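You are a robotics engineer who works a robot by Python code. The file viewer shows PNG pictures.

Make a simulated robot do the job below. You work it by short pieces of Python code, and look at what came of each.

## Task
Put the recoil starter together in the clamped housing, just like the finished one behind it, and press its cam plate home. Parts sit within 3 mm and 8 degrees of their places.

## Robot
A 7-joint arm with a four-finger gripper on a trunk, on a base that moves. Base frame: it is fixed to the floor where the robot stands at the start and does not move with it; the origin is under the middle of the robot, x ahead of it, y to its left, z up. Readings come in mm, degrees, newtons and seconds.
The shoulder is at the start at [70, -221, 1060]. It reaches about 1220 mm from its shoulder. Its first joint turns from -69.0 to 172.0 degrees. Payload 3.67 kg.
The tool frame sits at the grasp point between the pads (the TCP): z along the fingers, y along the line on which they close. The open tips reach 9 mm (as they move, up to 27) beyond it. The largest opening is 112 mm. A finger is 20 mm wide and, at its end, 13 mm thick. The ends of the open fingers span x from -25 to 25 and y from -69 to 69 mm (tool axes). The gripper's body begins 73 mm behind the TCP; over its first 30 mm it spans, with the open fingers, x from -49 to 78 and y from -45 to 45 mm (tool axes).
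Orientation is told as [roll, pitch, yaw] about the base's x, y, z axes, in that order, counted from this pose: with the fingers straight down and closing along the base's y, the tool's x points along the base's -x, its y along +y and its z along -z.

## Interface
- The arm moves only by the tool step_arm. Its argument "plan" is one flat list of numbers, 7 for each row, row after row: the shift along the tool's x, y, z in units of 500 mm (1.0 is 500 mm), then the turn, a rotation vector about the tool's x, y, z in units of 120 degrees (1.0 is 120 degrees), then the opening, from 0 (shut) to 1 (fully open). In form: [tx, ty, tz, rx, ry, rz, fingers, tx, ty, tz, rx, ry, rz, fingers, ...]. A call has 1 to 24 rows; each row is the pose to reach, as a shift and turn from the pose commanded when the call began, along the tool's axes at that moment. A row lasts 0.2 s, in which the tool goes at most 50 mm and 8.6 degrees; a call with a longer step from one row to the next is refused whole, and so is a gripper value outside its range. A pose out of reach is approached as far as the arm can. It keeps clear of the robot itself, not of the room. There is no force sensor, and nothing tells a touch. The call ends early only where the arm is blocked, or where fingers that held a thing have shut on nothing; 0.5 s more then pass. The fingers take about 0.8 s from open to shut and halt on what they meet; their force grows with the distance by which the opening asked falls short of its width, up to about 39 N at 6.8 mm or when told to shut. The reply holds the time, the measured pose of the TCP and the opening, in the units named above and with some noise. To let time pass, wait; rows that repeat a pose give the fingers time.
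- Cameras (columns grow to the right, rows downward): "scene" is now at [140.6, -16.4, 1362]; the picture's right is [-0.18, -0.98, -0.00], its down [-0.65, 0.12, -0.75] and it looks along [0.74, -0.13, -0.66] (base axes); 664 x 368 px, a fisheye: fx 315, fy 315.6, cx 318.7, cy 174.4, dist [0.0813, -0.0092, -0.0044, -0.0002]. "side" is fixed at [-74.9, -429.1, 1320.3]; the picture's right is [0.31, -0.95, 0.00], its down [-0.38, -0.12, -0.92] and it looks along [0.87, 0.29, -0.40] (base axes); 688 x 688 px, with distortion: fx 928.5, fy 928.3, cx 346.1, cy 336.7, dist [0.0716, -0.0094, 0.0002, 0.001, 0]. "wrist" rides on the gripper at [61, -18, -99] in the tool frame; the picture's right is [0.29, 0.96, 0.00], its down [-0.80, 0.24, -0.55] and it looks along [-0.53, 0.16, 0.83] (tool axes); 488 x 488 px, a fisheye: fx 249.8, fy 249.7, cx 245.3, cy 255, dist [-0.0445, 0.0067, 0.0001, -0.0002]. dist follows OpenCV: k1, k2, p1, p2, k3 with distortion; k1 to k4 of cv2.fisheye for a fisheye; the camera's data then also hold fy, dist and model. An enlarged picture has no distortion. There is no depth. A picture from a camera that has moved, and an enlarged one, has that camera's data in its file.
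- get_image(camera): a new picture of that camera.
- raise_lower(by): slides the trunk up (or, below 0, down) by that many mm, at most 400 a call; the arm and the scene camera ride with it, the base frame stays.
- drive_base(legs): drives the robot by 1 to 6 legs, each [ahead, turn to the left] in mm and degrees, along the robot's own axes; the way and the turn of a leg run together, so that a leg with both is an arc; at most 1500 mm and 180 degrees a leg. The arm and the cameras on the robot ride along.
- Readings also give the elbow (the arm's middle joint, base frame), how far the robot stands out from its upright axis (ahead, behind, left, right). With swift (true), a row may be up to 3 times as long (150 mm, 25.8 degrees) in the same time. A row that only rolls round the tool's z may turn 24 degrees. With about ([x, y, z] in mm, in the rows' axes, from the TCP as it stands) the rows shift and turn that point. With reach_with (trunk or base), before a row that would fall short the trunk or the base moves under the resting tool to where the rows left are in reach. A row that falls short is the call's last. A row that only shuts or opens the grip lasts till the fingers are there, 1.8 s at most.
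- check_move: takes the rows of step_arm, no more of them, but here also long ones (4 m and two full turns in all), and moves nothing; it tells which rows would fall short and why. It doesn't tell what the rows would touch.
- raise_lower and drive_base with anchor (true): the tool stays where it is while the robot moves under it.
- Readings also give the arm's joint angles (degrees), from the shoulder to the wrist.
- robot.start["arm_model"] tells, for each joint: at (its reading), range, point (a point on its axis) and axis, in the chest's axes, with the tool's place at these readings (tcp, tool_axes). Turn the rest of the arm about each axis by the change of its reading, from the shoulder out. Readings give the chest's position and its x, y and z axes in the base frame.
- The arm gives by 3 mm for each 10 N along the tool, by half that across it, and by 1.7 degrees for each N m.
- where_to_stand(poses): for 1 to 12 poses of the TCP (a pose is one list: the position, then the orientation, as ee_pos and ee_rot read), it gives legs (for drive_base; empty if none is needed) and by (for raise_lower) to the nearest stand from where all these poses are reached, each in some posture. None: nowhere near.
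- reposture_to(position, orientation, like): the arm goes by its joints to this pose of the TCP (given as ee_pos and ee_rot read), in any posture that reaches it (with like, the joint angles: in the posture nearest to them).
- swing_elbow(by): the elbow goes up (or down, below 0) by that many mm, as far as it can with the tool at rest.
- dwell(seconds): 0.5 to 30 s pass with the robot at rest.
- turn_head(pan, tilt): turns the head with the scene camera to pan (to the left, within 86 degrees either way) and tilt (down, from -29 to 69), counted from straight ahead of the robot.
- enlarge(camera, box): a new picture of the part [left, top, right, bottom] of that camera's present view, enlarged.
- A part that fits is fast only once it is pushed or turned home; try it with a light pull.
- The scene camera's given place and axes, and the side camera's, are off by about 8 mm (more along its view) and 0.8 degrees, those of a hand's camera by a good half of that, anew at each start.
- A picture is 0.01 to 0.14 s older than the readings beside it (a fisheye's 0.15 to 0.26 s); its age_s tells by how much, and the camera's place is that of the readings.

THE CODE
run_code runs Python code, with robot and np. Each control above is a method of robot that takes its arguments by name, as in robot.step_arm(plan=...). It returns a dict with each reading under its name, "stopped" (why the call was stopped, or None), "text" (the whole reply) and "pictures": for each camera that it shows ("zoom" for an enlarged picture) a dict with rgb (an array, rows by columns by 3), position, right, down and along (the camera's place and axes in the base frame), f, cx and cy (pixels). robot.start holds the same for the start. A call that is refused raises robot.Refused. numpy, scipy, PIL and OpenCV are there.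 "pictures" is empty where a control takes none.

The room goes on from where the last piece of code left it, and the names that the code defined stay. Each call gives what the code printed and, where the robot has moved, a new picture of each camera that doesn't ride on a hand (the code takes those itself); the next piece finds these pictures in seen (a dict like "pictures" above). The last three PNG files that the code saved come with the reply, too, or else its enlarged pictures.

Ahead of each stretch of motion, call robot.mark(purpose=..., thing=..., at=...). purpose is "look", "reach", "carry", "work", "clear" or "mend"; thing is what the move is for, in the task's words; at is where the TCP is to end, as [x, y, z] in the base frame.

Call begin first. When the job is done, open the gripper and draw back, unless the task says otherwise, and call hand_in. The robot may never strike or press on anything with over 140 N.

Request:
begin()

```text
The code runs in /workdir/runs/start0.
time: 0.0
ee_pos: [509.9, 169.0, 1039.0]
ee_rot: [0.0, 0.0, 0.0]
finger_gap: 112.1
joint angles: [158.8, -4.5, 47.0, 111.8, -16.0, -51.4, 56.0]
elbow: [281.3, -155.7, 1533.3]
trunk travel left (down, up): [-508.0, 332.0]
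robot x, y, heading: [-2.6, -1.2, 0.1]
stands out: [577.0, 280.0, 300.0, 300.0]
chest position: [1.0, -0.6, 1059.3]
chest axes: [[1.0, 0.0, -0.0001], [0.0, 1.0, 0.0001], [0.0001, -0.0001, 1.0]]
head pan, tilt: [-10.2, 41.4]
at 0 s; pictures: scene, side
```

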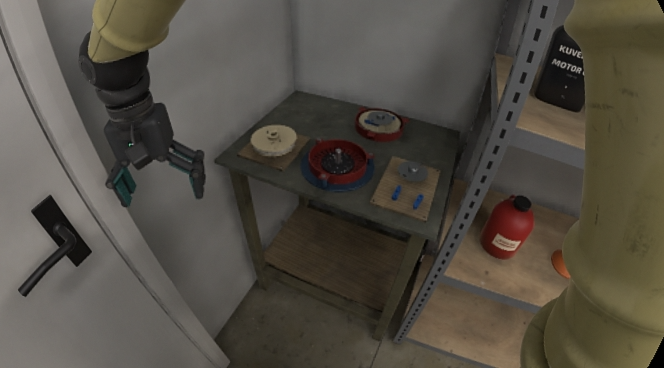

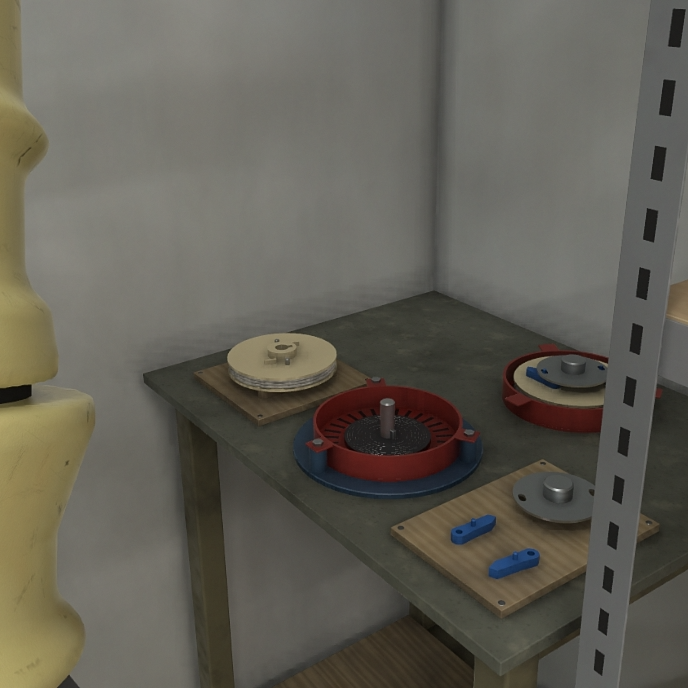

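```python
print(robot.start.keys())
print(robot.start['text'])
print(robot.start['arm_model'])
from PIL import Image
def save(p,name):
    Image.fromarray(np.asarray(p['rgb']).astype(np.uint8)).save(name)
r=robot.enlarge(camera='side',box=[490,320,630,460]); z1=r['pictures']['zoom']; save(z1,'a1.png')
print({k:v for k,v in z1.items() if k!='rgb'}, z1['rgb'].shape)
r=robot.enlarge(camera='side',box=[215,295,355,435]); z2=r['pictures']['zoom']; save(z2,'a2.png')
r=robot.enlarge(camera='side',box=[295,340,485,530]); z3=r['pictures']['zoom']; save(z3,'a3.png')
```

```text
dict_keys(['stopped', 'text', 'time', 'ee_pos', 'ee_rot', 'finger_gap', 'joint angles', 'elbow', 'trunk travel left (down, up)', 'robot x, y, heading', 'stands out', 'chest position', 'chest axes', 'head pan, tilt', 'pictures', 'arm_model'])
time: 0.0
ee_pos: [509.9, 169.0, 1039.0]
ee_rot: [0.0, 0.0, 0.0]
finger_gap: 112.1
joint angles: [158.8, -4.5, 47.0, 111.8, -16.0, -51.4, 56.0]
elbow: [281.3, -155.7, 1533.3]
trunk travel left (down, up): [-508.0, 332.0]
robot x, y, heading: [-2.6, -1.2, 0.1]
stands out: [577.0, 280.0, 300.0, 300.0]
chest position: [1.0, -0.6, 1059.3]
chest axes: [[1.0, 0.0, -0.0001], [0.0, 1.0, 0.0001], [0.0001, -0.0001, 1.0]]
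head pan, tilt: [-10.2, 41.4]
{'at': [158.8, -4.53, 47.0, 111.79, -15.95, -51.36, 56.0], 'range': [[-66.0, 170.0], [-23.0, 147.0], [-147.0, 147.0], [2.0, 144.0], [-164.0, 164.0], [-115.0, 115.0], [-172.0, 172.0]], 'point': [[69.9, -136.1, 0.1], [69.9, -221.4, 0.1], [126.1, -209.0, 145.1], [279.7, -153.5, 472.4], [367.5, -41.5, 404.1], [510.2, 169.9, 200.3], [510.2, 169.9, 145.3]], 'axis': [[0.0, -1.0, 0.0001], [0.9324, 0.0, -0.3615], [0.3604, 0.0792, 0.9294], [-0.7014, 0.6799, 0.214], [0.4373, 0.6475, -0.6241], [0.8291, -0.5591, 0.0008], [0.0009, -0.0001, -1.0]], 'slides': [False, False, False, False, False, False, False], 'tcp': [510.4, 169.8, -21.2], 'tool_axes': [[-1.0, -0.0001, -0.0009], [-0.0001, 1.0, -0.0001], [0.0009, -0.0001, -1.0]]}
{'position': array([ -74.9, -429.1, 1320.3]), 'right': array([ 0.3132, -0.9497,  0.    ]), 'down': array([-0.3779, -0.1246, -0.9174]), 'along': array([ 0.8712,  0.2873, -0.398 ]), 'f': 4575.7, 'cx': -703.7, 'cy': 82.1, 'age_s': 0.12} (688, 688, 3)
at 0 s; pictures: a1.png, a2.png, a3.png
```

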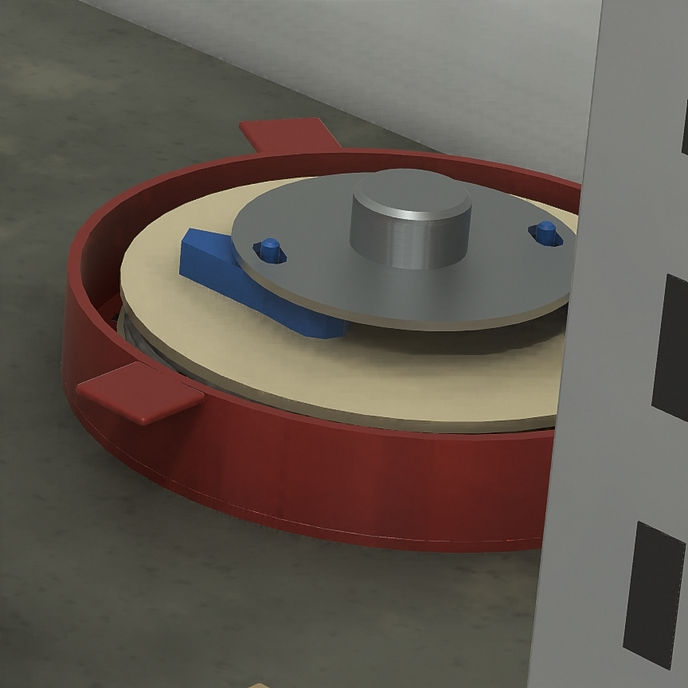

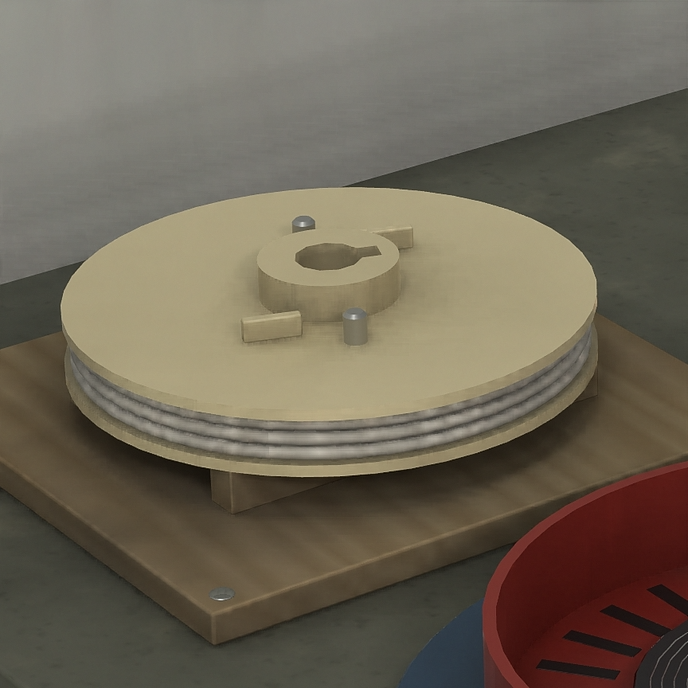

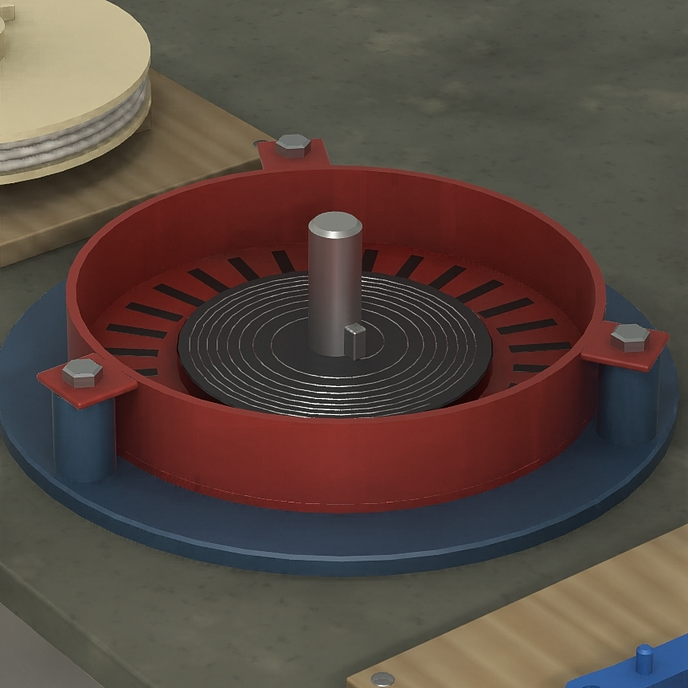

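```python
r=robot.enlarge(camera='side',box=[440,485,555,600]); z4=r['pictures']['zoom']; save(z4,'a1.png')
r=robot.enlarge(camera='side',box=[500,440,615,555]); z5=r['pictures']['zoom']; save(z5,'a2.png')
r=robot.enlarge(camera='scene',box=[230,90,450,230]); z6=r['pictures']['zoom']; save(z6,'a3.png')
print({k:v for k,v in z6.items() if k!='rgb'}, z6['rgb'].shape)
for c in ['scene','side']:
    print({k:v for k,v in robot.start['pictures'][c].items() if k!='rgb'})
```

```text
{'position': array([ 140.6,  -16.4, 1362. ]), 'right': array([-1.768e-01, -9.842e-01, -1.000e-04]), 'down': array([-0.6511,  0.117 , -0.7499]), 'along': array([ 0.7381, -0.1325, -0.6615]), 'f': 900.8, 'cx': 263.4, 'cy': 376.7, 'age_s': 0.204} (664, 664, 3)
{'position': array([ 140.6,  -16.4, 1362. ]), 'right': array([-1.768e-01, -9.842e-01, -1.000e-04]), 'down': array([-0.6511,  0.117 , -0.7499]), 'along': array([ 0.7381, -0.1325, -0.6615]), 'f': 315.0, 'cx': 318.7, 'cy': 174.4, 'fy': 315.6, 'dist': array([ 0.0813, -0.0092, -0.0044, -0.0002]), 'model': 'fisheye', 'age_s': 0.204}
{'position': array([ -74.9, -429.1, 1320.3]), 'right': array([ 0.3132, -0.9497,  0.    ]), 'down': array([-0.3779, -0.1246, -0.9174]), 'along': array([ 0.8712,  0.2873, -0.398 ]), 'f': 928.5, 'cx': 346.1, 'cy': 336.7, 'fy': 928.3, 'dist': array([ 0.0716, -0.0094,  0.0002,  0.001 ,  0.    ]), 'model': 'radial', 'age_s': 0.12}
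at 0 s; pictures: a1.png, a2.png, a3.png
```

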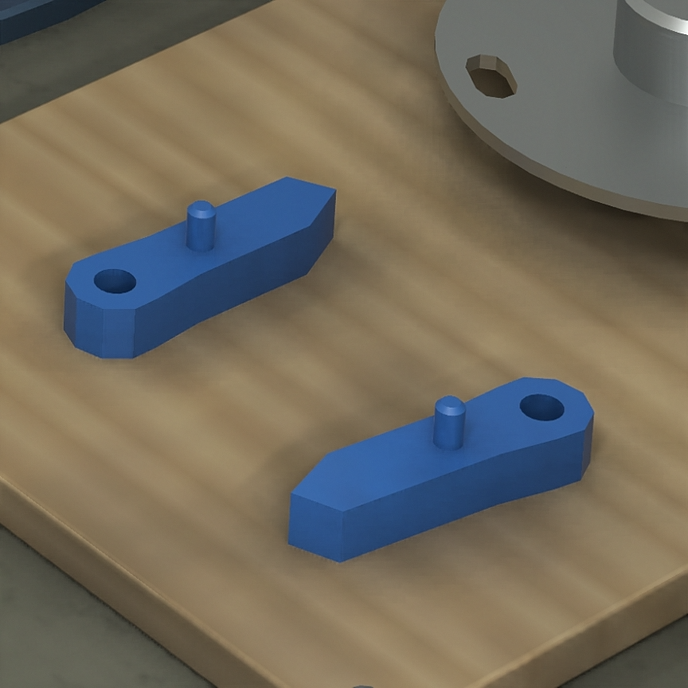

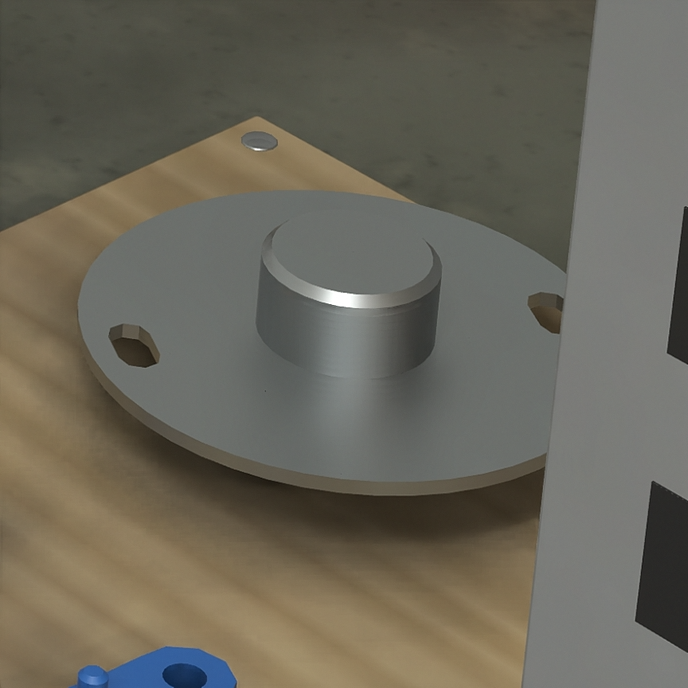

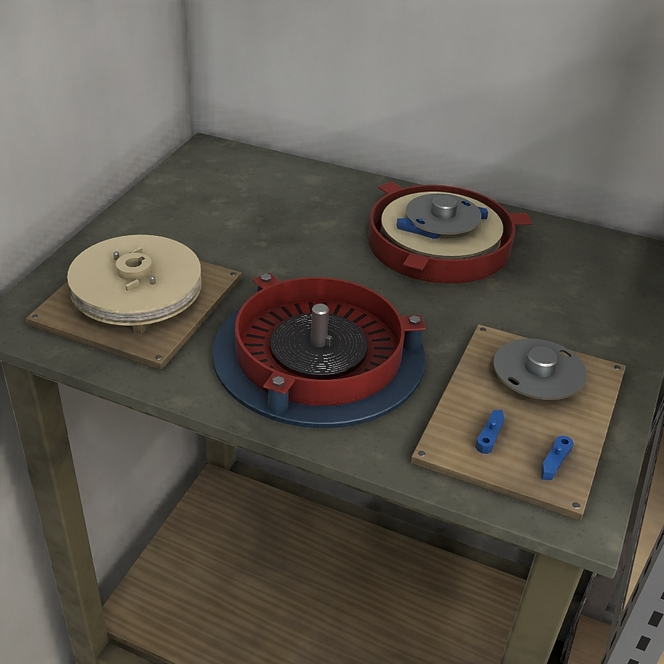

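```python
S={}
def zoom(cam,box,name=None):
    r=robot.enlarge(camera=cam,box=[int(b) for b in box]); p=r['pictures']['zoom']
    if name: save(p,name)
    return p
S['ref']=zoom('scene',[345,90,415,160],'a1.png')
S['pul']=zoom('scene',[240,108,310,178],'a2.png')
S['hou']=zoom('scene',[298,122,378,202],'a3.png')
for k in S: print(k,S[k]['f'],S[k]['cx'],S[k]['cy'],S[k]['rgb'].shape)
```

```text
ref 2477.0 -166.7 734.1 (664, 664, 3)
pul 2477.0 684.3 585.3 (664, 664, 3)
hou 2477.0 176.9 431.4 (664, 664, 3)
at 0 s; pictures: a1.png, a2.png, a3.png
```

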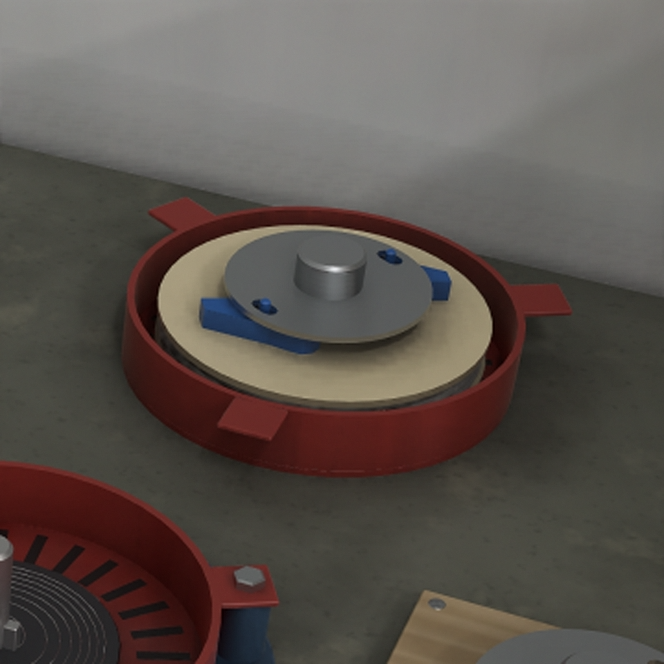

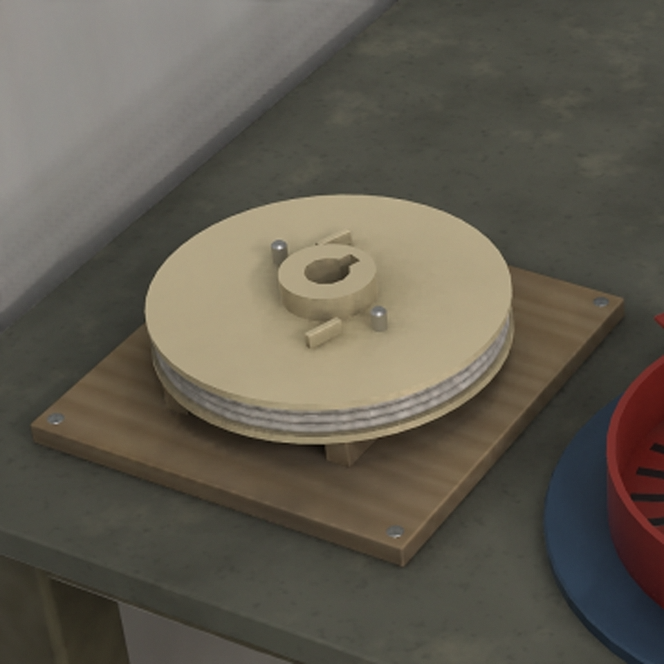

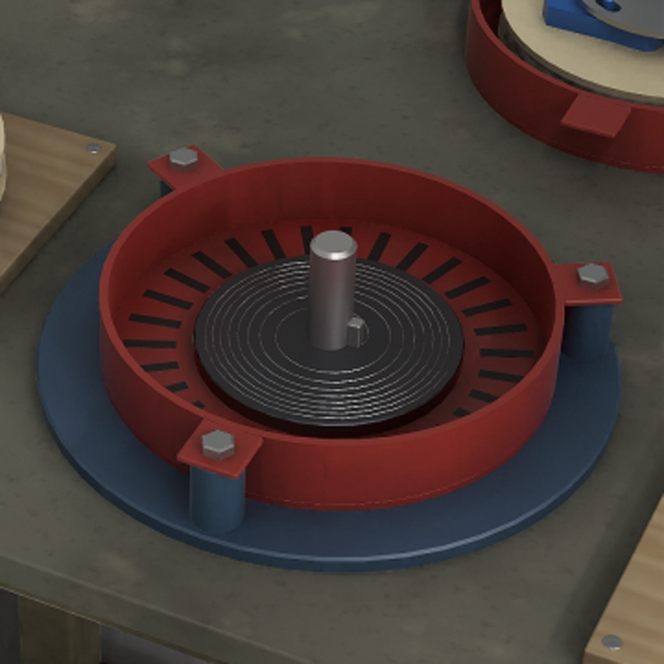

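```python
S['paw']=zoom('scene',[368,150,446,228],'a1.png')
r=robot.get_image(camera='wrist'); w0=r['pictures']['wrist']; save(w0,'a2.png')
print({k:v for k,v in w0.items() if k!='rgb'})
print(r['text'])
D={}
D['ref']=z1;D['pul']=z2;D['hou']=z3;D['paw']=z4;D['cam']=z5
D['brd']=zoom('side',[385,395,665,675],'a3.png')
```

```text
{'position': array([ 448.5,  151.6, 1137. ]), 'right': array([-2.878e-01,  9.577e-01,  8.000e-04]), 'down': array([0.7968, 0.239 , 0.5548]), 'along': array([ 0.5312,  0.1604, -0.832 ]), 'f': 249.8, 'cx': 245.3, 'cy': 255.0, 'fy': 249.7, 'dist': array([-0.0445,  0.0067,  0.0001, -0.0002]), 'model': 'fisheye', 'age_s': 0.224}
taken
at 0 s; pictures: a1.png, a2.png, a3.png
```

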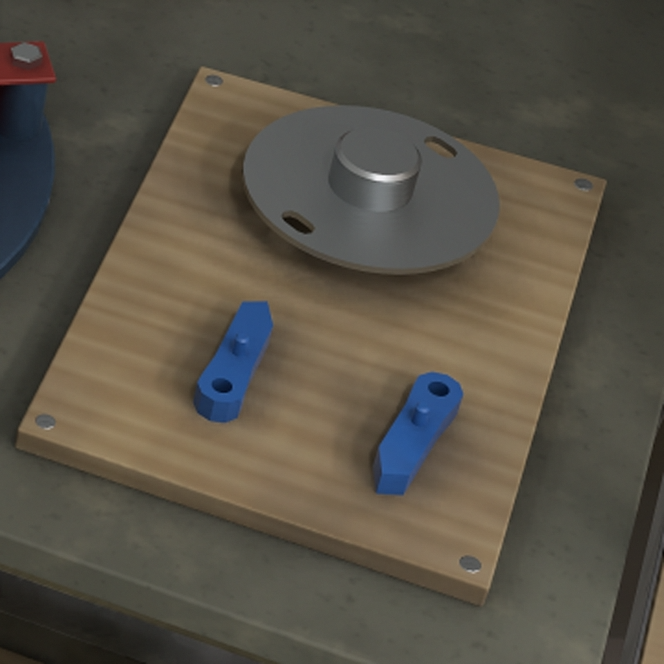

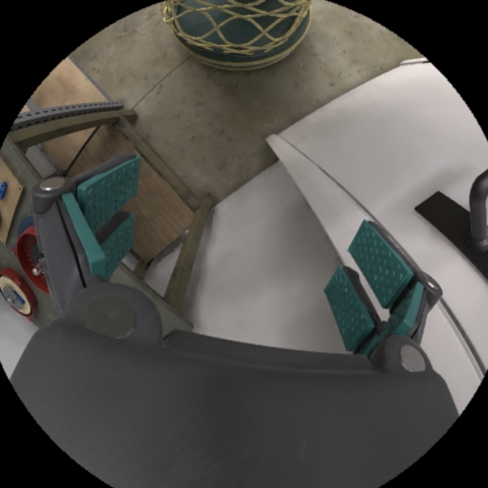

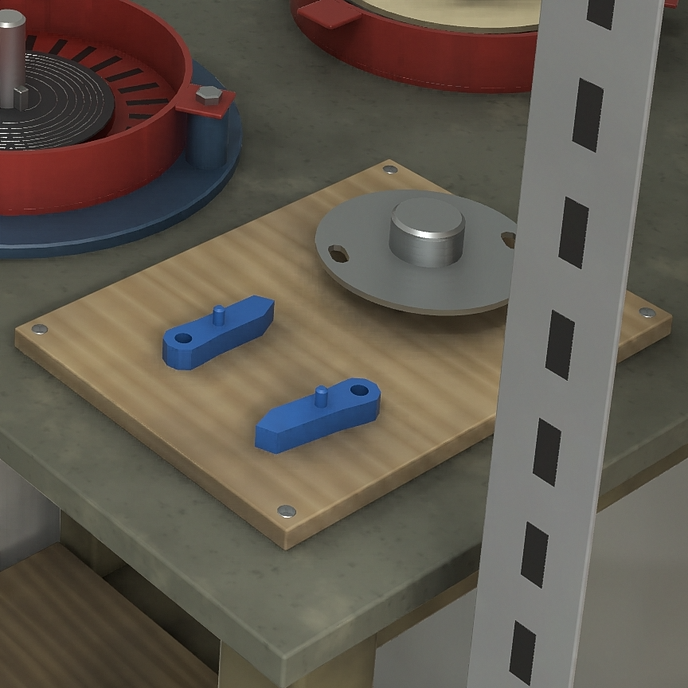

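```python
def ray(p,u,v):
    d=np.array(p['along'])+np.array(p['right'])*(u-p['cx'])/p['f']+np.array(p['down'])*(v-p['cy'])/p.get('fy',p['f'])
    return np.array(p['position'],float),d/np.linalg.norm(d)
def tri(rays):
    A=np.zeros((3,3));b=np.zeros(3)
    for o,d in rays:
        M=np.eye(3)-np.outer(d,d);A+=M;b+=M@o
    x=np.linalg.solve(A,b)
    return x,[np.linalg.norm(np.cross(x-o,d)) for o,d in rays]
pts={
'pin_near':(('pul',355,313),('pul',378,311)),
'pin_far':(('pul',303,220),('pul',279,244)),
'hub':(('pul',328,257),('pul',328,271)),
'pscrew':(('pul',221,594),('pul',395,532)),
'post':(('hou',335,221),('hou',333,242)),
'bolt1':(('hou',81,370),('hou',218,441)),
'bolt2':(('hou',293,143),('hou',183,156)),
'bolt3':(('hou',630,334),('hou',592,272)),
'key':(('hou',356,327),('hou',357,321)),
'Ahole':(('paw',115,281),('paw',221,386)),
'Apeg':(('paw',201,207),('paw',240,339)),
'Bhole':(('paw',541,407),('paw',438,388)),
'Bpeg':(('paw',450,402),('paw',421,409)),
's1':(('brd',39,329),('paw',45,421)),
's2':(('brd',390,169),('paw',214,80)),
's3':(('brd',647,312),('paw',583,184)),
's4':(('brd',286,511),('paw',470,563)),
'knob':(('cam',350,252),('paw',378,151)),
'slot':(('cam',134,345),('paw',297,222)),
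'rpeg1':(('ref',270,243),('ref',264,302)),
'rpeg2':(('ref',546,226),('ref',391,252)),
'rknob':(('ref',411,190),('ref',331,250)),
}
np.set_printoptions(precision=2,suppress=True,linewidth=160)
P0={}
for k,(a,b) in pts.items():
    x,e=tri([ray(D[a[0]],*a[1:]),ray(S[b[0]],*b[1:])]);P0[k]=x
    print(k,x,np.round(e,2))
```

```text
pin_near [884.82 -37.27 843.35] [1.12 1.12]
pin_far [931.65  -4.43 845.02] [1.45 1.45]
hub [907.6  -21.15 847.02] [1.44 1.44]
pscrew [806.8  -33.13 803.7 ] [1.61 1.61]
post [ 797.95 -188.67  851.14] [0.37 0.37]
bolt1 [ 724.25 -134.34  831.43] [1.02 1.02]
bolt2 [ 880.35 -151.45  833.85] [0.18 0.18]
bolt3 [ 791.17 -280.94  831.47] [0.97 0.97]
key [ 792.88 -197.42  819.07] [0.19 0.19]
Ahole [ 644.83 -301.74  807.74] [1.05 1.05]
Apeg [ 658.04 -312.03  814.5 ] [1.55 1.55]
Bhole [ 632.85 -368.96  807.46] [1.57 1.57]
Bpeg [ 620.47 -356.52  813.63] [2.1 2.1]
s1 [ 646.62 -245.66  799.22] [0.16 0.16]
s2 [ 800.28 -358.97  801.99] [2.07 2.07]
s3 [ 725.92 -466.98  799.86] [3.08 3.08]
s4 [ 571.38 -353.67  797.1 ] [1.08 1.08]
knob [ 719.73 -381.31  831.57] [2.14 2.14]
slot [ 705.79 -349.96  816.52] [1.78 1.78]
rpeg1 [ 954.85 -338.18  838.45] [2.52 2.52]
rpeg2 [ 982.23 -401.25  839.49] [3.1 3.1]
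rknob [ 969.   -369.28  850.85] [2.63 2.63]
at 0 s; pictures: none, as the robot has not moved
```

```python
G0=zoom('scene',[85,90,225,220],'a1.png')
for i in range(5):
    r=robot.get_image(camera='wrist'); p=r['pictures']['wrist']; print(p['position'],p['right'].tolist(),p['along'].tolist())
print(r.keys())
W0=zoom('wrist',[20,120,200,300],'a2.png')
W1=zoom('wrist',[290,200,470,380],'a3.png')
print({k:v for k,v in W0.items() if k!='rgb'})
print({k:v for k,v in W1.items() if k!='rgb'})
print({k:v for k,v in G0.items() if k!='rgb'})
```

```text
[ 448.5  151.6 1137. ] [-0.2878, 0.9577, 0.0008] [0.5312, 0.1604, -0.832]
[ 448.5  151.6 1137. ] [-0.2878, 0.9577, 0.0008] [0.5312, 0.1604, -0.832]
[ 448.5  151.6 1137. ] [-0.2878, 0.9577, 0.0008] [0.5312, 0.1604, -0.832]
[ 448.5  151.6 1137. ] [-0.2878, 0.9577, 0.0008] [0.5312, 0.1604, -0.832]
[ 448.5  151.6 1137. ] [-0.2878, 0.9577, 0.0008] [0.5312, 0.1604, -0.832]
dict_keys(['stopped', 'text', 'taken', 'pictures'])
{'position': array([ 448.5,  151.6, 1137. ]), 'right': array([-0.29,  0.96,  0.  ]), 'down': array([0.8 , 0.24, 0.55]), 'along': array([ 0.53,  0.16, -0.83]), 'f': 325.1, 'cx': 548.2, 'cy': 363.3, 'age_s': 0.224}
{'position': array([ 448.5,  151.6, 1137. ]), 'right': array([-0.29,  0.96,  0.  ]), 'down': array([0.8 , 0.24, 0.55]), 'along': array([ 0.53,  0.16, -0.83]), 'f': 340.1, 'cx': -62.2, 'cy': 148.6, 'age_s': 0.224}
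{'position': array([ 140.6,  -16.4, 1362. ]), 'right': array([-0.18, -0.98, -0.  ]), 'down': array([-0.65,  0.12, -0.75]), 'along': array([ 0.74, -0.13, -0.66]), 'f': 1138.8, 'cx': 1010.9, 'cy': 417.1, 'age_s': 0.204}
at 0 s; pictures: a1.png, a2.png, a3.png
```

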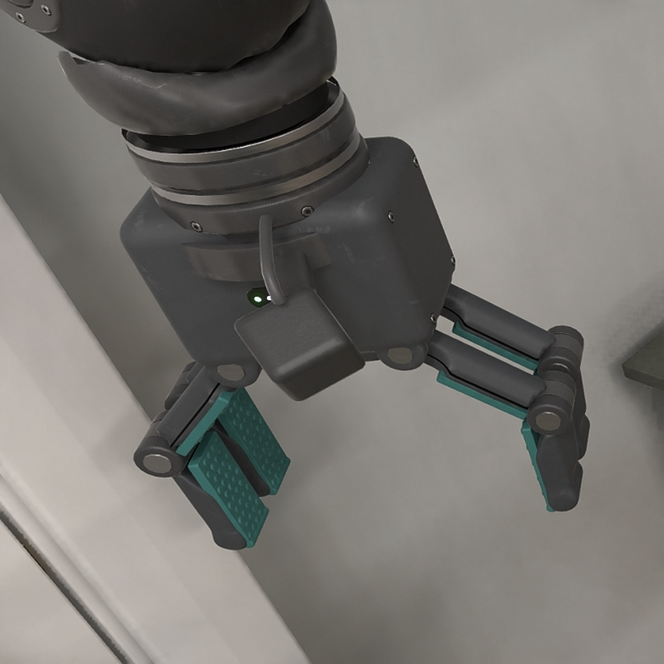

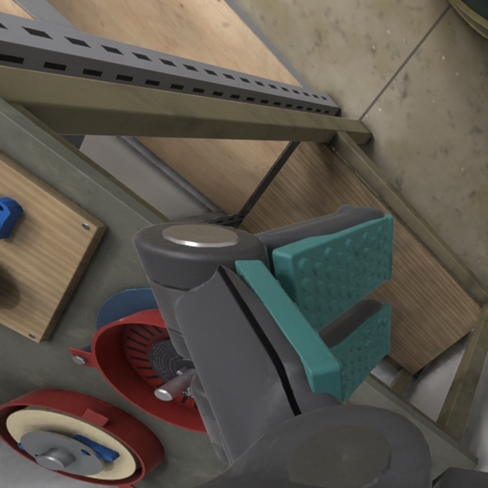

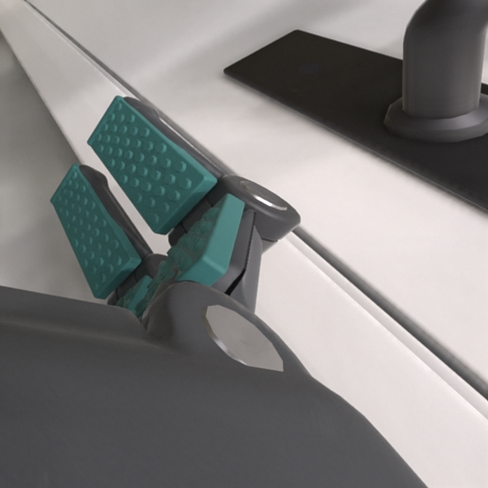

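```python
ee=np.array(robot.start['ee_pos'])
for n,a,(W,b) in [('kn+y',(157,462),(W1,(262,194))),('kn-y',(547,419),(W0,(199,235))),('bp+y',(231,374),(W1,(243,337))),('bp-y',(400,354),(W0,(340,450))),
   ('pad+y tip outer',(252,548),(W1,(119,97))),('pad+y tip inner',(268,513),(W1,(88,141))),('pad+y 2 inner',(276,495),(W1,(76,165))),('pad+y 2 outer',(290,462),(W1,(51,199))),('pad+y root',(191,462),(W1,(205,176)))]:
    x,e=tri([ray(G0,*a),ray(W,*b)]); d=x-ee; print(n,np.array([-d[0],d[1],-d[2]]),np.round(e,2))
import cv2
def ray_any(p,u,v):
    if 'dist' not in p: return ray(p,u,v)
    K=np.array([[p['f'],0,p['cx']],[0,p['fy'],p['cy']],[0,0,1.]])
    q=np.array([[[u,v]]],float)
    if p['model']=='fisheye': n=cv2.fisheye.undistortPoints(q,K,np.array(p['dist'],float))[0,0]
    else: n=cv2.undistortPoints(q,K,np.array(p['dist'],float))[0,0]
    d=np.array(p['along'])+np.array(p['right'])*n[0]+np.array(p['down'])*n[1]
    return np.array(p['position'],float),d/np.linalg.norm(d)
def onz(r,z):
    o,d=r; return o+d*(z-o[2])/d[2]
sc=robot.start['pictures']['scene'];sd=robot.start['pictures']['side']
print('table corners')
for uv in [(143,375),(433,291),(501,666)]: print(onz(ray_any(sd,*uv),790))
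for uv in [(216,160),(296,91),(437,235),(460,131)]: print(onz(ray_any(sc,*uv),790))
print('upright foot',onz(ray_any(sc,401,338),0))
# horizontal bearings of upright
def hor(r): o,d=r; return o[:2],d[:2]/np.linalg.norm(d[:2])
for a in [(625,300),(668,300)]:
  for b in [(500,100),(522,100)]:
    o1,d1=hor(ray_any(sd,*a));o2,d2=hor(ray_any(sc,*b))
    t=np.linalg.solve(np.c_[d1,-d2],o2-o1); print(a,b,o1+t[0]*d1)
Z=zoom('scene',[380,0,620,368],'a1.png')
```

```text
kn+y [ 37.79  53.72 -50.61] [1.18 1.18]
kn-y [ 30.63 -71.29 -42.14] [2.87 2.87]
bp+y [ 39.95  15.4  -84.7 ] [1.96 1.96]
bp-y [ 26.77 -31.36 -75.58] [2.51 2.51]
pad+y tip outer [35.29 45.56 -4.19] [1.66 1.66]
pad+y tip inner [20.04 43.09 -6.91] [1.56 1.56]
pad+y 2 inner [11.67 42.46 -8.51] [2.07 2.07]
pad+y 2 outer [  0.49  37.66 -14.71] [1.75 1.75]
pad+y root [ 37.11  43.77 -48.2 ] [1.45 1.45]
table corners
[883.34 166.43 790.  ]
[1306.26 -121.57  790.  ]
[ 507.26 -365.    790.  ]
[896.76 158.93 790.  ]
[1293.95 -130.58  790.  ]
[ 519.11 -365.75  790.  ]
[ 916.3  -655.86  790.  ]
upright foot [ 538.71 -451.97    0.  ]
(625, 300) (500, 100) [ 549.04 -423.37]
(625, 300) (522, 100) [ 499.7  -423.83]
(668, 300) (500, 100) [ 577.17 -451.4 ]
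(668, 300) (522, 100) [ 522.35 -449.53]
at 0 s; pictures: a1.png
```

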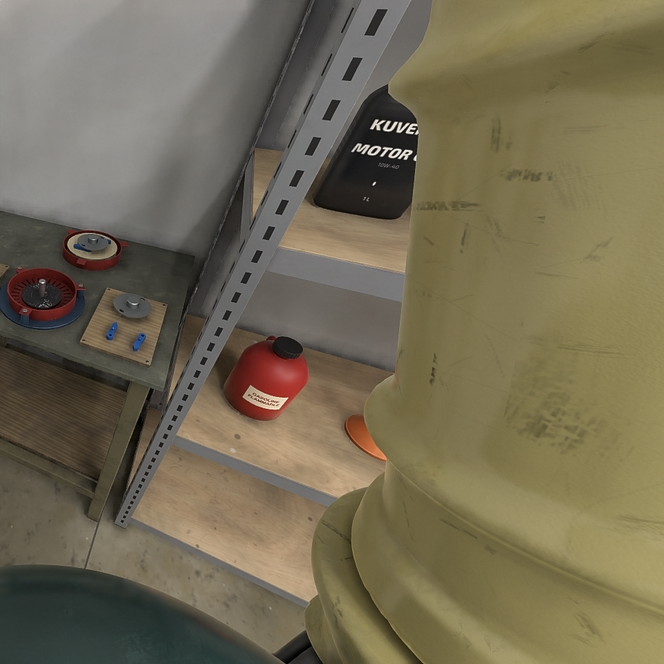

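```python
D['hub']=zoom('side',[255,325,311,381],'a1.png')
D['post']=zoom('side',[360,392,416,448],'a2.png')
D['ref2']=zoom('side',[520,335,600,415],'a3.png')
for k in ['hub','post','ref2']: print(k,D[k]['f'],D[k]['cx'],D[k]['cy'])
```

```text
hub 11396.0 1117.7 143.7
post 11412.6 -170.6 -679.1
ref2 8012.1 -1492.7 14.6
at 0 s; pictures: a1.png, a2.png, a3.png
```

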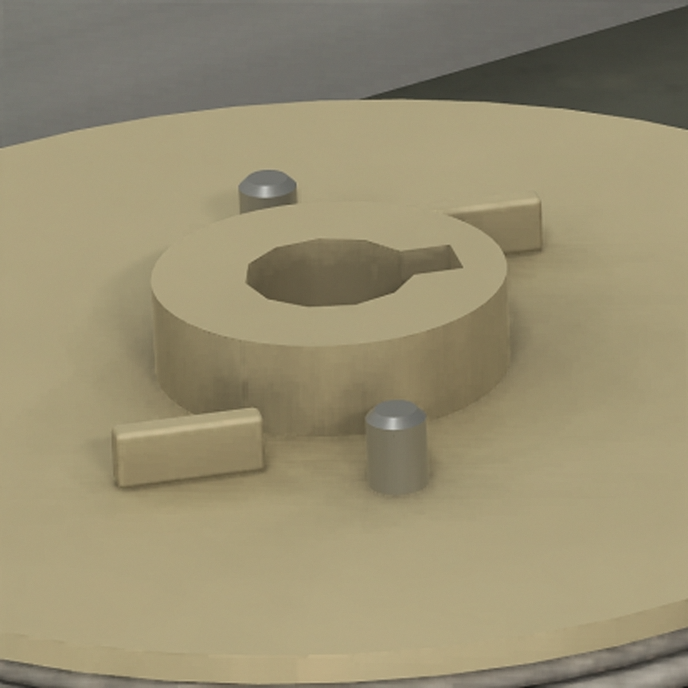

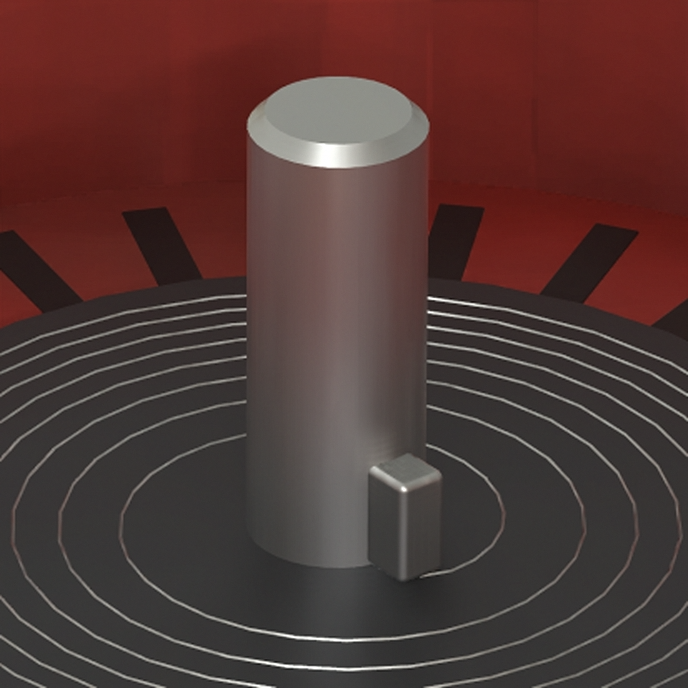

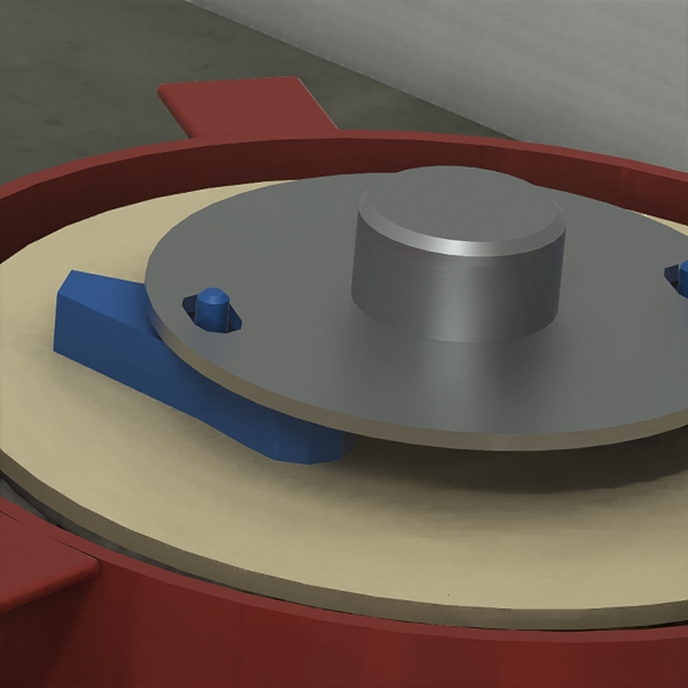

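```python
def proj(p,X):
    X=np.atleast_2d(X)-np.array(p['position'])
    z=X@np.array(p['along']); return np.c_[p['cx']+p['f']*(X@np.array(p['right']))/z, p['cy']+p['f']*(X@np.array(p['down']))/z]
def Z(p,u,v,z): return onz(ray(p,u,v),z)
def height(p,u,v,xy):
    o,d=ray(p,u,v); t=(np.array(xy[:2])-o[:2])@d[:2]/(d[:2]@d[:2]); return (o+t*d)[2]
ang=lambda d: np.degrees(np.arctan2(d[1],d[0]))
p=D['hub']; zh=847.0
c=Z(p,329.5,273.5,zh); print('hub c',c)
for n,uv in [('L',(151,280)),('R',(508,268)),('near',(333,346)),('boreL',(246,278)),('borenear',(335,306)),('borefar',(325,239)),('k1',(400,250)),('k2',(450,244)),('k3',(463,268)),('k4',(414,274))]:
    d=Z(p,*uv,zh)-c; print(n,d,np.linalg.norm(d).round(2),ang(d).round(1))
nearpt=Z(p,333,346,zh); zf=height(p,335,436,nearpt); print('face z',zf)
pn=Z(p,398,481,zf); print('pin near',pn-c,np.linalg.norm((pn-c)[:2]),ang(pn-c),'top',height(p,395,408,pn),'cyl top',height(p,395,419,pn),'dia',np.linalg.norm(Z(p,367,481,zf)-Z(p,428,480,zf)))
zt=height(p,395,408,pn); pf=Z(p,267.5,176,zt); print('pin far',pf-c,np.linalg.norm((pf-c)[:2]),ang(pf-c))
e1=(pn-pf)[:2];e1/=np.linalg.norm(e1); e2=np.array([-e1[1],e1[0]])
for n,uv in [('rib a',(119,488)),('rib b',(265,469)),('rib a back',(113,479)),('rib2',(543,250))]:
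    d=(Z(p,*uv,zf)-c)[:2]; print(n,d@e1,d@e2)
print('rib top',height(p,117,432,Z(p,119,488,zf)))
p=D['pul']
for uv in [(61,311),(597,288),(335,408)]:
    d=Z(p,*uv,zf)-c; print('rim',np.linalg.norm(d[:2]))
rp=Z(p,335,408,zf); print('flange',height(p,335,420,rp),height(p,336,465,rp),height(p,336,476,rp))
p=D['post']; pc=Z(p,338,110,851.1); print('post',pc,'top dia',np.linalg.norm(Z(p,265,110,851.1)-Z(p,411,110,851.1)),'dia',np.linalg.norm(Z(p,247,126,849.6)-Z(p,430,126,849.6)),'cham z',height(p,338,126,pc),'base z',height(p,336,526,pc))
zb=height(p,336,526,pc)
kk=[Z(p,*uv,zb) for uv in [(368,563),(403,583),(441,567)]]
for k in kk: print(k-pc,np.linalg.norm((k-pc)[:2]),ang(k-pc))
zk=height(p,404,487,kk[1]); print('key top',zk); d=Z(p,405,469,zk)-pc; print(d,np.linalg.norm(d[:2]),ang(d))
p=D['paw']; zp=807.6
for nm,h,pb,pt,outl,bot in [('A',(115,281),(200,243),(201,206),[(66,280),(77,300),(104,309),(135,306),(197,271),(310,227),(336,189),(287,177),(172,227),(97,253),(73,263)],((135,306),(135,357))),('B',(541,407),(448,441),(450,401),[(291,491),(344,511),(505,453),(583,433),(594,411),(585,391),(558,379),(524,377),(465,406),(328,454)],((344,511),(340,562)))]:
    H=Z(p,*h,zp);PB=Z(p,*pb,zp);e1=(PB-H)[:2];L=np.linalg.norm(e1);e1/=L;e2=np.array([-e1[1],e1[0]])
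    print(nm,H,PB,L,ang(e1),'peg top',height(p,*pt,PB),'bottom',height(p,*bot[1],Z(p,*bot[0],zp)))
    for uv in outl:
        d=(Z(p,*uv,zp)-H)[:2]; print('  ',round(d@e1,1),round(d@e2,1))
print('hole dia',np.linalg.norm(Z(p,94,281,zp)-Z(p,136,281,zp)),'peg dia',np.linalg.norm(Z(p,186,243,zp)-Z(p,215,243,zp)))
p=D['cam']; kc=Z(p,350,250,831.6); print('knob',kc,np.linalg.norm(Z(p,260,258,830.1)-Z(p,442,268,830.1)))
zc=height(p,346,332,kc);print('plate top',zc)
for uv in [(78,305),(380,482),(134,345),(109,331),(125,324),(143,326),(159,352),(159,361),(143,368),(124,365),(110,340)]:
    d=Z(p,*uv,zc)-kc; print(uv,np.linalg.norm(d[:2]).round(2),ang(d).round(1))
print('plate bottom',height(p,379,495,Z(p,380,482,zc)))
```

```text
hub c [904.53 -21.71 847.  ]
L [-7.18 16.61  0.  ] 18.1 113.4
R [  6.97 -16.74   0.  ] 18.14 -67.4
near [-16.43  -6.98   0.  ] 17.85 -157.0
boreL [-3.7   7.64  0.  ] 8.49 115.8
borenear [-7.3  -3.53  0.  ] 8.11 -154.2
borefar [7.9  3.67 0.  ] 8.71 24.9
k1 [ 7.72 -4.64  0.  ] 9.01 -31.0
k2 [10.73 -8.95  0.  ] 13.97 -39.8
k3 [  5.53 -12.39   0.  ] 13.57 -66.0
k4 [ 2.58 -8.21  0.  ] 8.6 -72.6
face z 837.0569910540171
pin near [-24.4  -16.85  -9.94] 29.649688253254336 -145.36510317745157 top 845.0772981654177 cyl top 843.8730960187177 dia 6.075697969353066
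pin far [25.06 17.06 -1.92] 30.318238048678793 34.24981008949523
rib a 23.502963328247354 -26.954197053034772
rib b 23.18763035701885 -12.038168014281219
rib a back 21.26315867739702 -27.103907058016908
rib2 -21.469770869848396 27.271510779725784
rib top 843.2040068096444
rim 67.98517382036279
rim 68.18463627073025
rim 67.14055529960793
flange 833.8386360281281 821.6940258976572 818.7114166612748
post [ 798.59 -188.76  851.1 ] top dia 13.008407782022713 dia 16.31171924763939 cham z 849.4977732570669 base z 808.7751416380659
[ -5.43  -5.13 -42.32] 7.467843555110875 -136.59431972148724
[ -7.91  -9.1  -42.32] 12.05646062550407 -131.02793742165824
[ -4.06 -11.57 -42.32] 12.259277166118444 -109.36328881559346
key top 818.5979422279709
[ -4.75  -8.19 -32.5 ] 9.470432267360133 -120.09910205133552
A [ 646.7  -301.92  807.6 ] [ 660.87 -312.51  807.6 ] 17.6902703305284 -36.790870237305235 peg top 814.5096938475374 bottom 798.1379727541548
   -6.1 4.6
   -8.1 -0.4
   -6.3 -4.6
   -1.8 -6.7
   12.2 -5.3
   34.9 -6.7
   45.5 -1.4
   41.4 5.6
   17.0 5.8
   2.6 7.2
   -2.2 7.4
B [ 635.14 -369.43  807.6 ] [ 622.44 -357.44  807.6 ] 17.45989689196468 136.63160327052387 peg top 814.7851948157303 bottom 798.4369605998568
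   45.2 -1.4
   41.2 6.1
   11.8 6.3
   -1.5 8.0
   -6.4 4.6
   -8.4 0.0
   -6.7 -4.3
   -2.5 -7.1
   9.9 -5.6
   35.1 -6.0
hole dia 6.537842357381754 peg dia 4.562515152049743
knob [ 724.12 -381.84  831.6 ] 28.975578811733616
plate top 816.0985520138131
(78, 305) 42.39 97.6
(380, 482) 42.53 -165.5
(134, 345) 34.74 114.9
(109, 331) 37.87 108.1
(125, 324) 34.98 104.7
(143, 326) 32.11 105.4
(159, 352) 31.39 119.3
(159, 361) 32.44 123.7
(143, 368) 35.83 125.6
(124, 365) 38.39 123.0
(110, 340) 38.24 112.1
plate bottom 813.6902309780762
at 0 s; pictures: none, as the robot has not moved
```

```python
Wa=zoom('wrist',[65,145,165,285],'a1.png')
Wb=zoom('wrist',[315,212,425,362],'a2.png')
def up(p,name,box=None,s=2,grid=None,marks=None):
    im=np.asarray(p['rgb']).astype(np.uint8)
    if box is None: box=[0,0,im.shape[1],im.shape[0]]
    l,t,r,b=box
    im=cv2.resize(im[t:b,l:r],None,fx=s,fy=s,interpolation=cv2.INTER_CUBIC).copy()
    if marks is not None:
        for u,v in marks:
            if not(abs(u)<1e4 and abs(v)<1e4): continue
            x=(u-l+.5)*s-.5;y=(v-t+.5)*s-.5
            cv2.circle(im,(int(round(x*16)),int(round(y*16))),18,(255,0,255),-1,cv2.LINE_AA,4)
    Image.fromarray(im).save(name)
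up(Wa,'a1.png');up(Wb,'a2.png')
print(Wa['f'],Wb['f'])
```

```text
631.5 596.4
at 0 s; pictures: a1.png, a2.png
```

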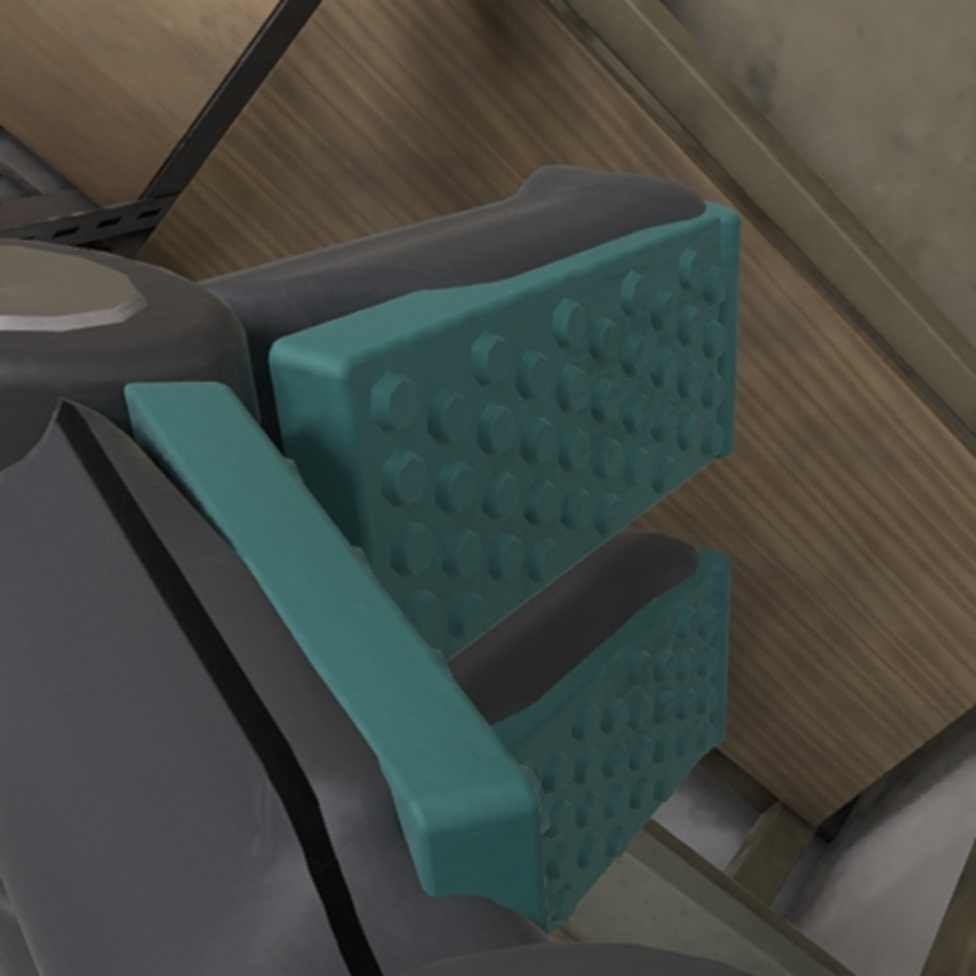

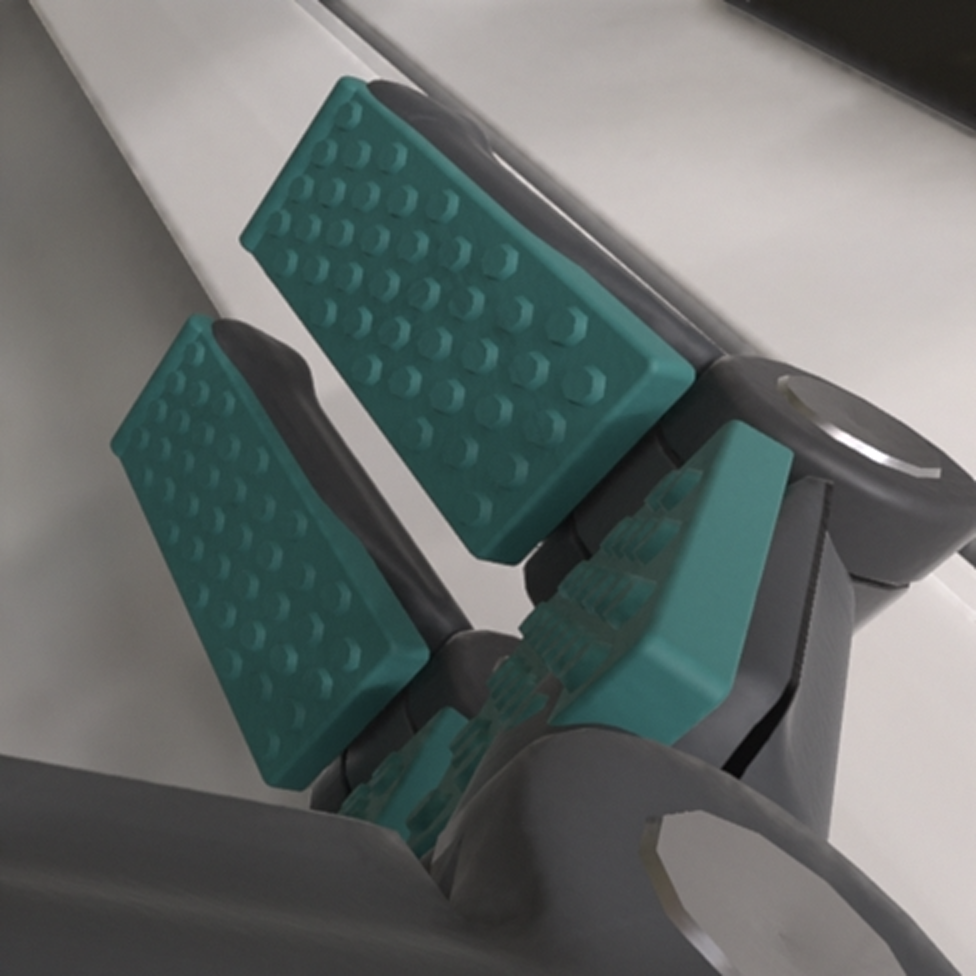

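```python
from scipy.spatial.transform import Rotation as Rot
from scipy.optimize import least_squares
R0=np.diag([-1.,1,-1])
def Rtool(rpy): return Rot.from_euler('xyz',rpy,degrees=True).as_matrix()@R0
def Rcam(p):
    M=np.c_[p['right'],p['down'],p['along']]; U,_,Vt=np.linalg.svd(M); return U@Vt
Rm0=R0.T@Rcam(w0); tm0=np.array([61.,-18,-99]); print(Rm0.round(4).tolist())
def nrm(p,u,v,s=1,l=0,t=0):
    u=(u+.5)/s-.5+l; v=(v+.5)/s-.5+t
    return np.array([(u-p['cx'])/p['f'],(v-p['cy'])/p['f']])
obs=[((1,-1,0),nrm(Wa,739,213,2)),((.2,-1,0),nrm(Wa,735,455,2)),((-.2,-1,0),nrm(Wa,729,557,2)),((-1,-1,0),nrm(Wa,726,741,2)),((1,-1,1),nrm(Wa,350,362,2)),
((1,1,0),nrm(Wb,343,77,2)),((.2,1,0),nrm(Wb,240,240,2)),((-.2,1,0),nrm(Wb,193,315,2)),((-1,1,0),nrm(Wb,110,443,2)),
((1,1,1),nrm(Wb,660,372,2)),((.2,1,1),nrm(Wb,476,557,2)),((-.2,1,1),nrm(Wb,392,661,2)),((-1,1,1),nrm(Wb,269,787,2))]
padobs=obs
def res(x):
    R=Rm0@Rot.from_rotvec(np.radians(x[3:6])).as_matrix(); t=tm0+x[:3]; out=[]
    for (a,b,c),n in obs:
        X=np.array([np.sign(a)*(15+x[7]*(1 if abs(a)==1 else -1)),b*(56.05+(x[8] if c else 0)),x[6] if c else 9])
        q=R.T@(X-t); out+=list((q[:2]/q[2]-n)*600)
    return np.r_[out,x[:3]/4,x[3:6]/.4]
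s=least_squares(res,[0,0,0,0,0,0,-30,10,0]); print(s.x,s.fun.round(1)); print(np.sqrt(np.diag(np.linalg.inv(s.jac.T@s.jac))))
cmd={'p':np.array([510.,169.5,1038.5]),'R':Rtool([0,0,0]),'g':112.}
def row(p,R,g,base=None):
    b=base or cmd
    return list(b['R'].T@(np.array(p)-b['p'])/500)+list(np.degrees(Rot.from_matrix(b['R'].T@R).as_rotvec())/120)+[float(np.clip(g/112,0,1))]
pl=row([905,-21,920],Rtool([0,0,14.5]),55)+row([905,-21,865],Rtool([0,0,14.5]),55)+row([798,-189,920],Rtool([0,0,-51]),55)+row([798,-189,850],Rtool([0,0,-51]),55)+row([680,-328,830],Rtool([0,0,-37]),55)
r=robot.check_move(plan=[float(v) for v in pl]); print(r['text'])
```

```text
[[0.2878, -0.7969, -0.5312], [0.9577, 0.239, 0.1604], [-0.0008, -0.5549, 0.8319]]
[ -6.76   1.17   1.72   0.22   0.09   0.31 -35.42   9.72   1.42] [ 1.2  0.2 -0.5 -2.8  0.6  1.1 -0.7 -2.2 -0.7  2.1  0.3  0.9  0.2  0.4 -1.   1.6  0.2  0.9 -0.4 -2.3  0.7  3.   1.5 -4.7 -1.4  1.6 -1.7  0.3  0.4  0.6  0.2
  0.8]
[0.24 0.35 0.21 0.14 0.15 0.05 0.21 0.06 0.16]
every row is in reach
at 0 s; pictures: scene, side
```

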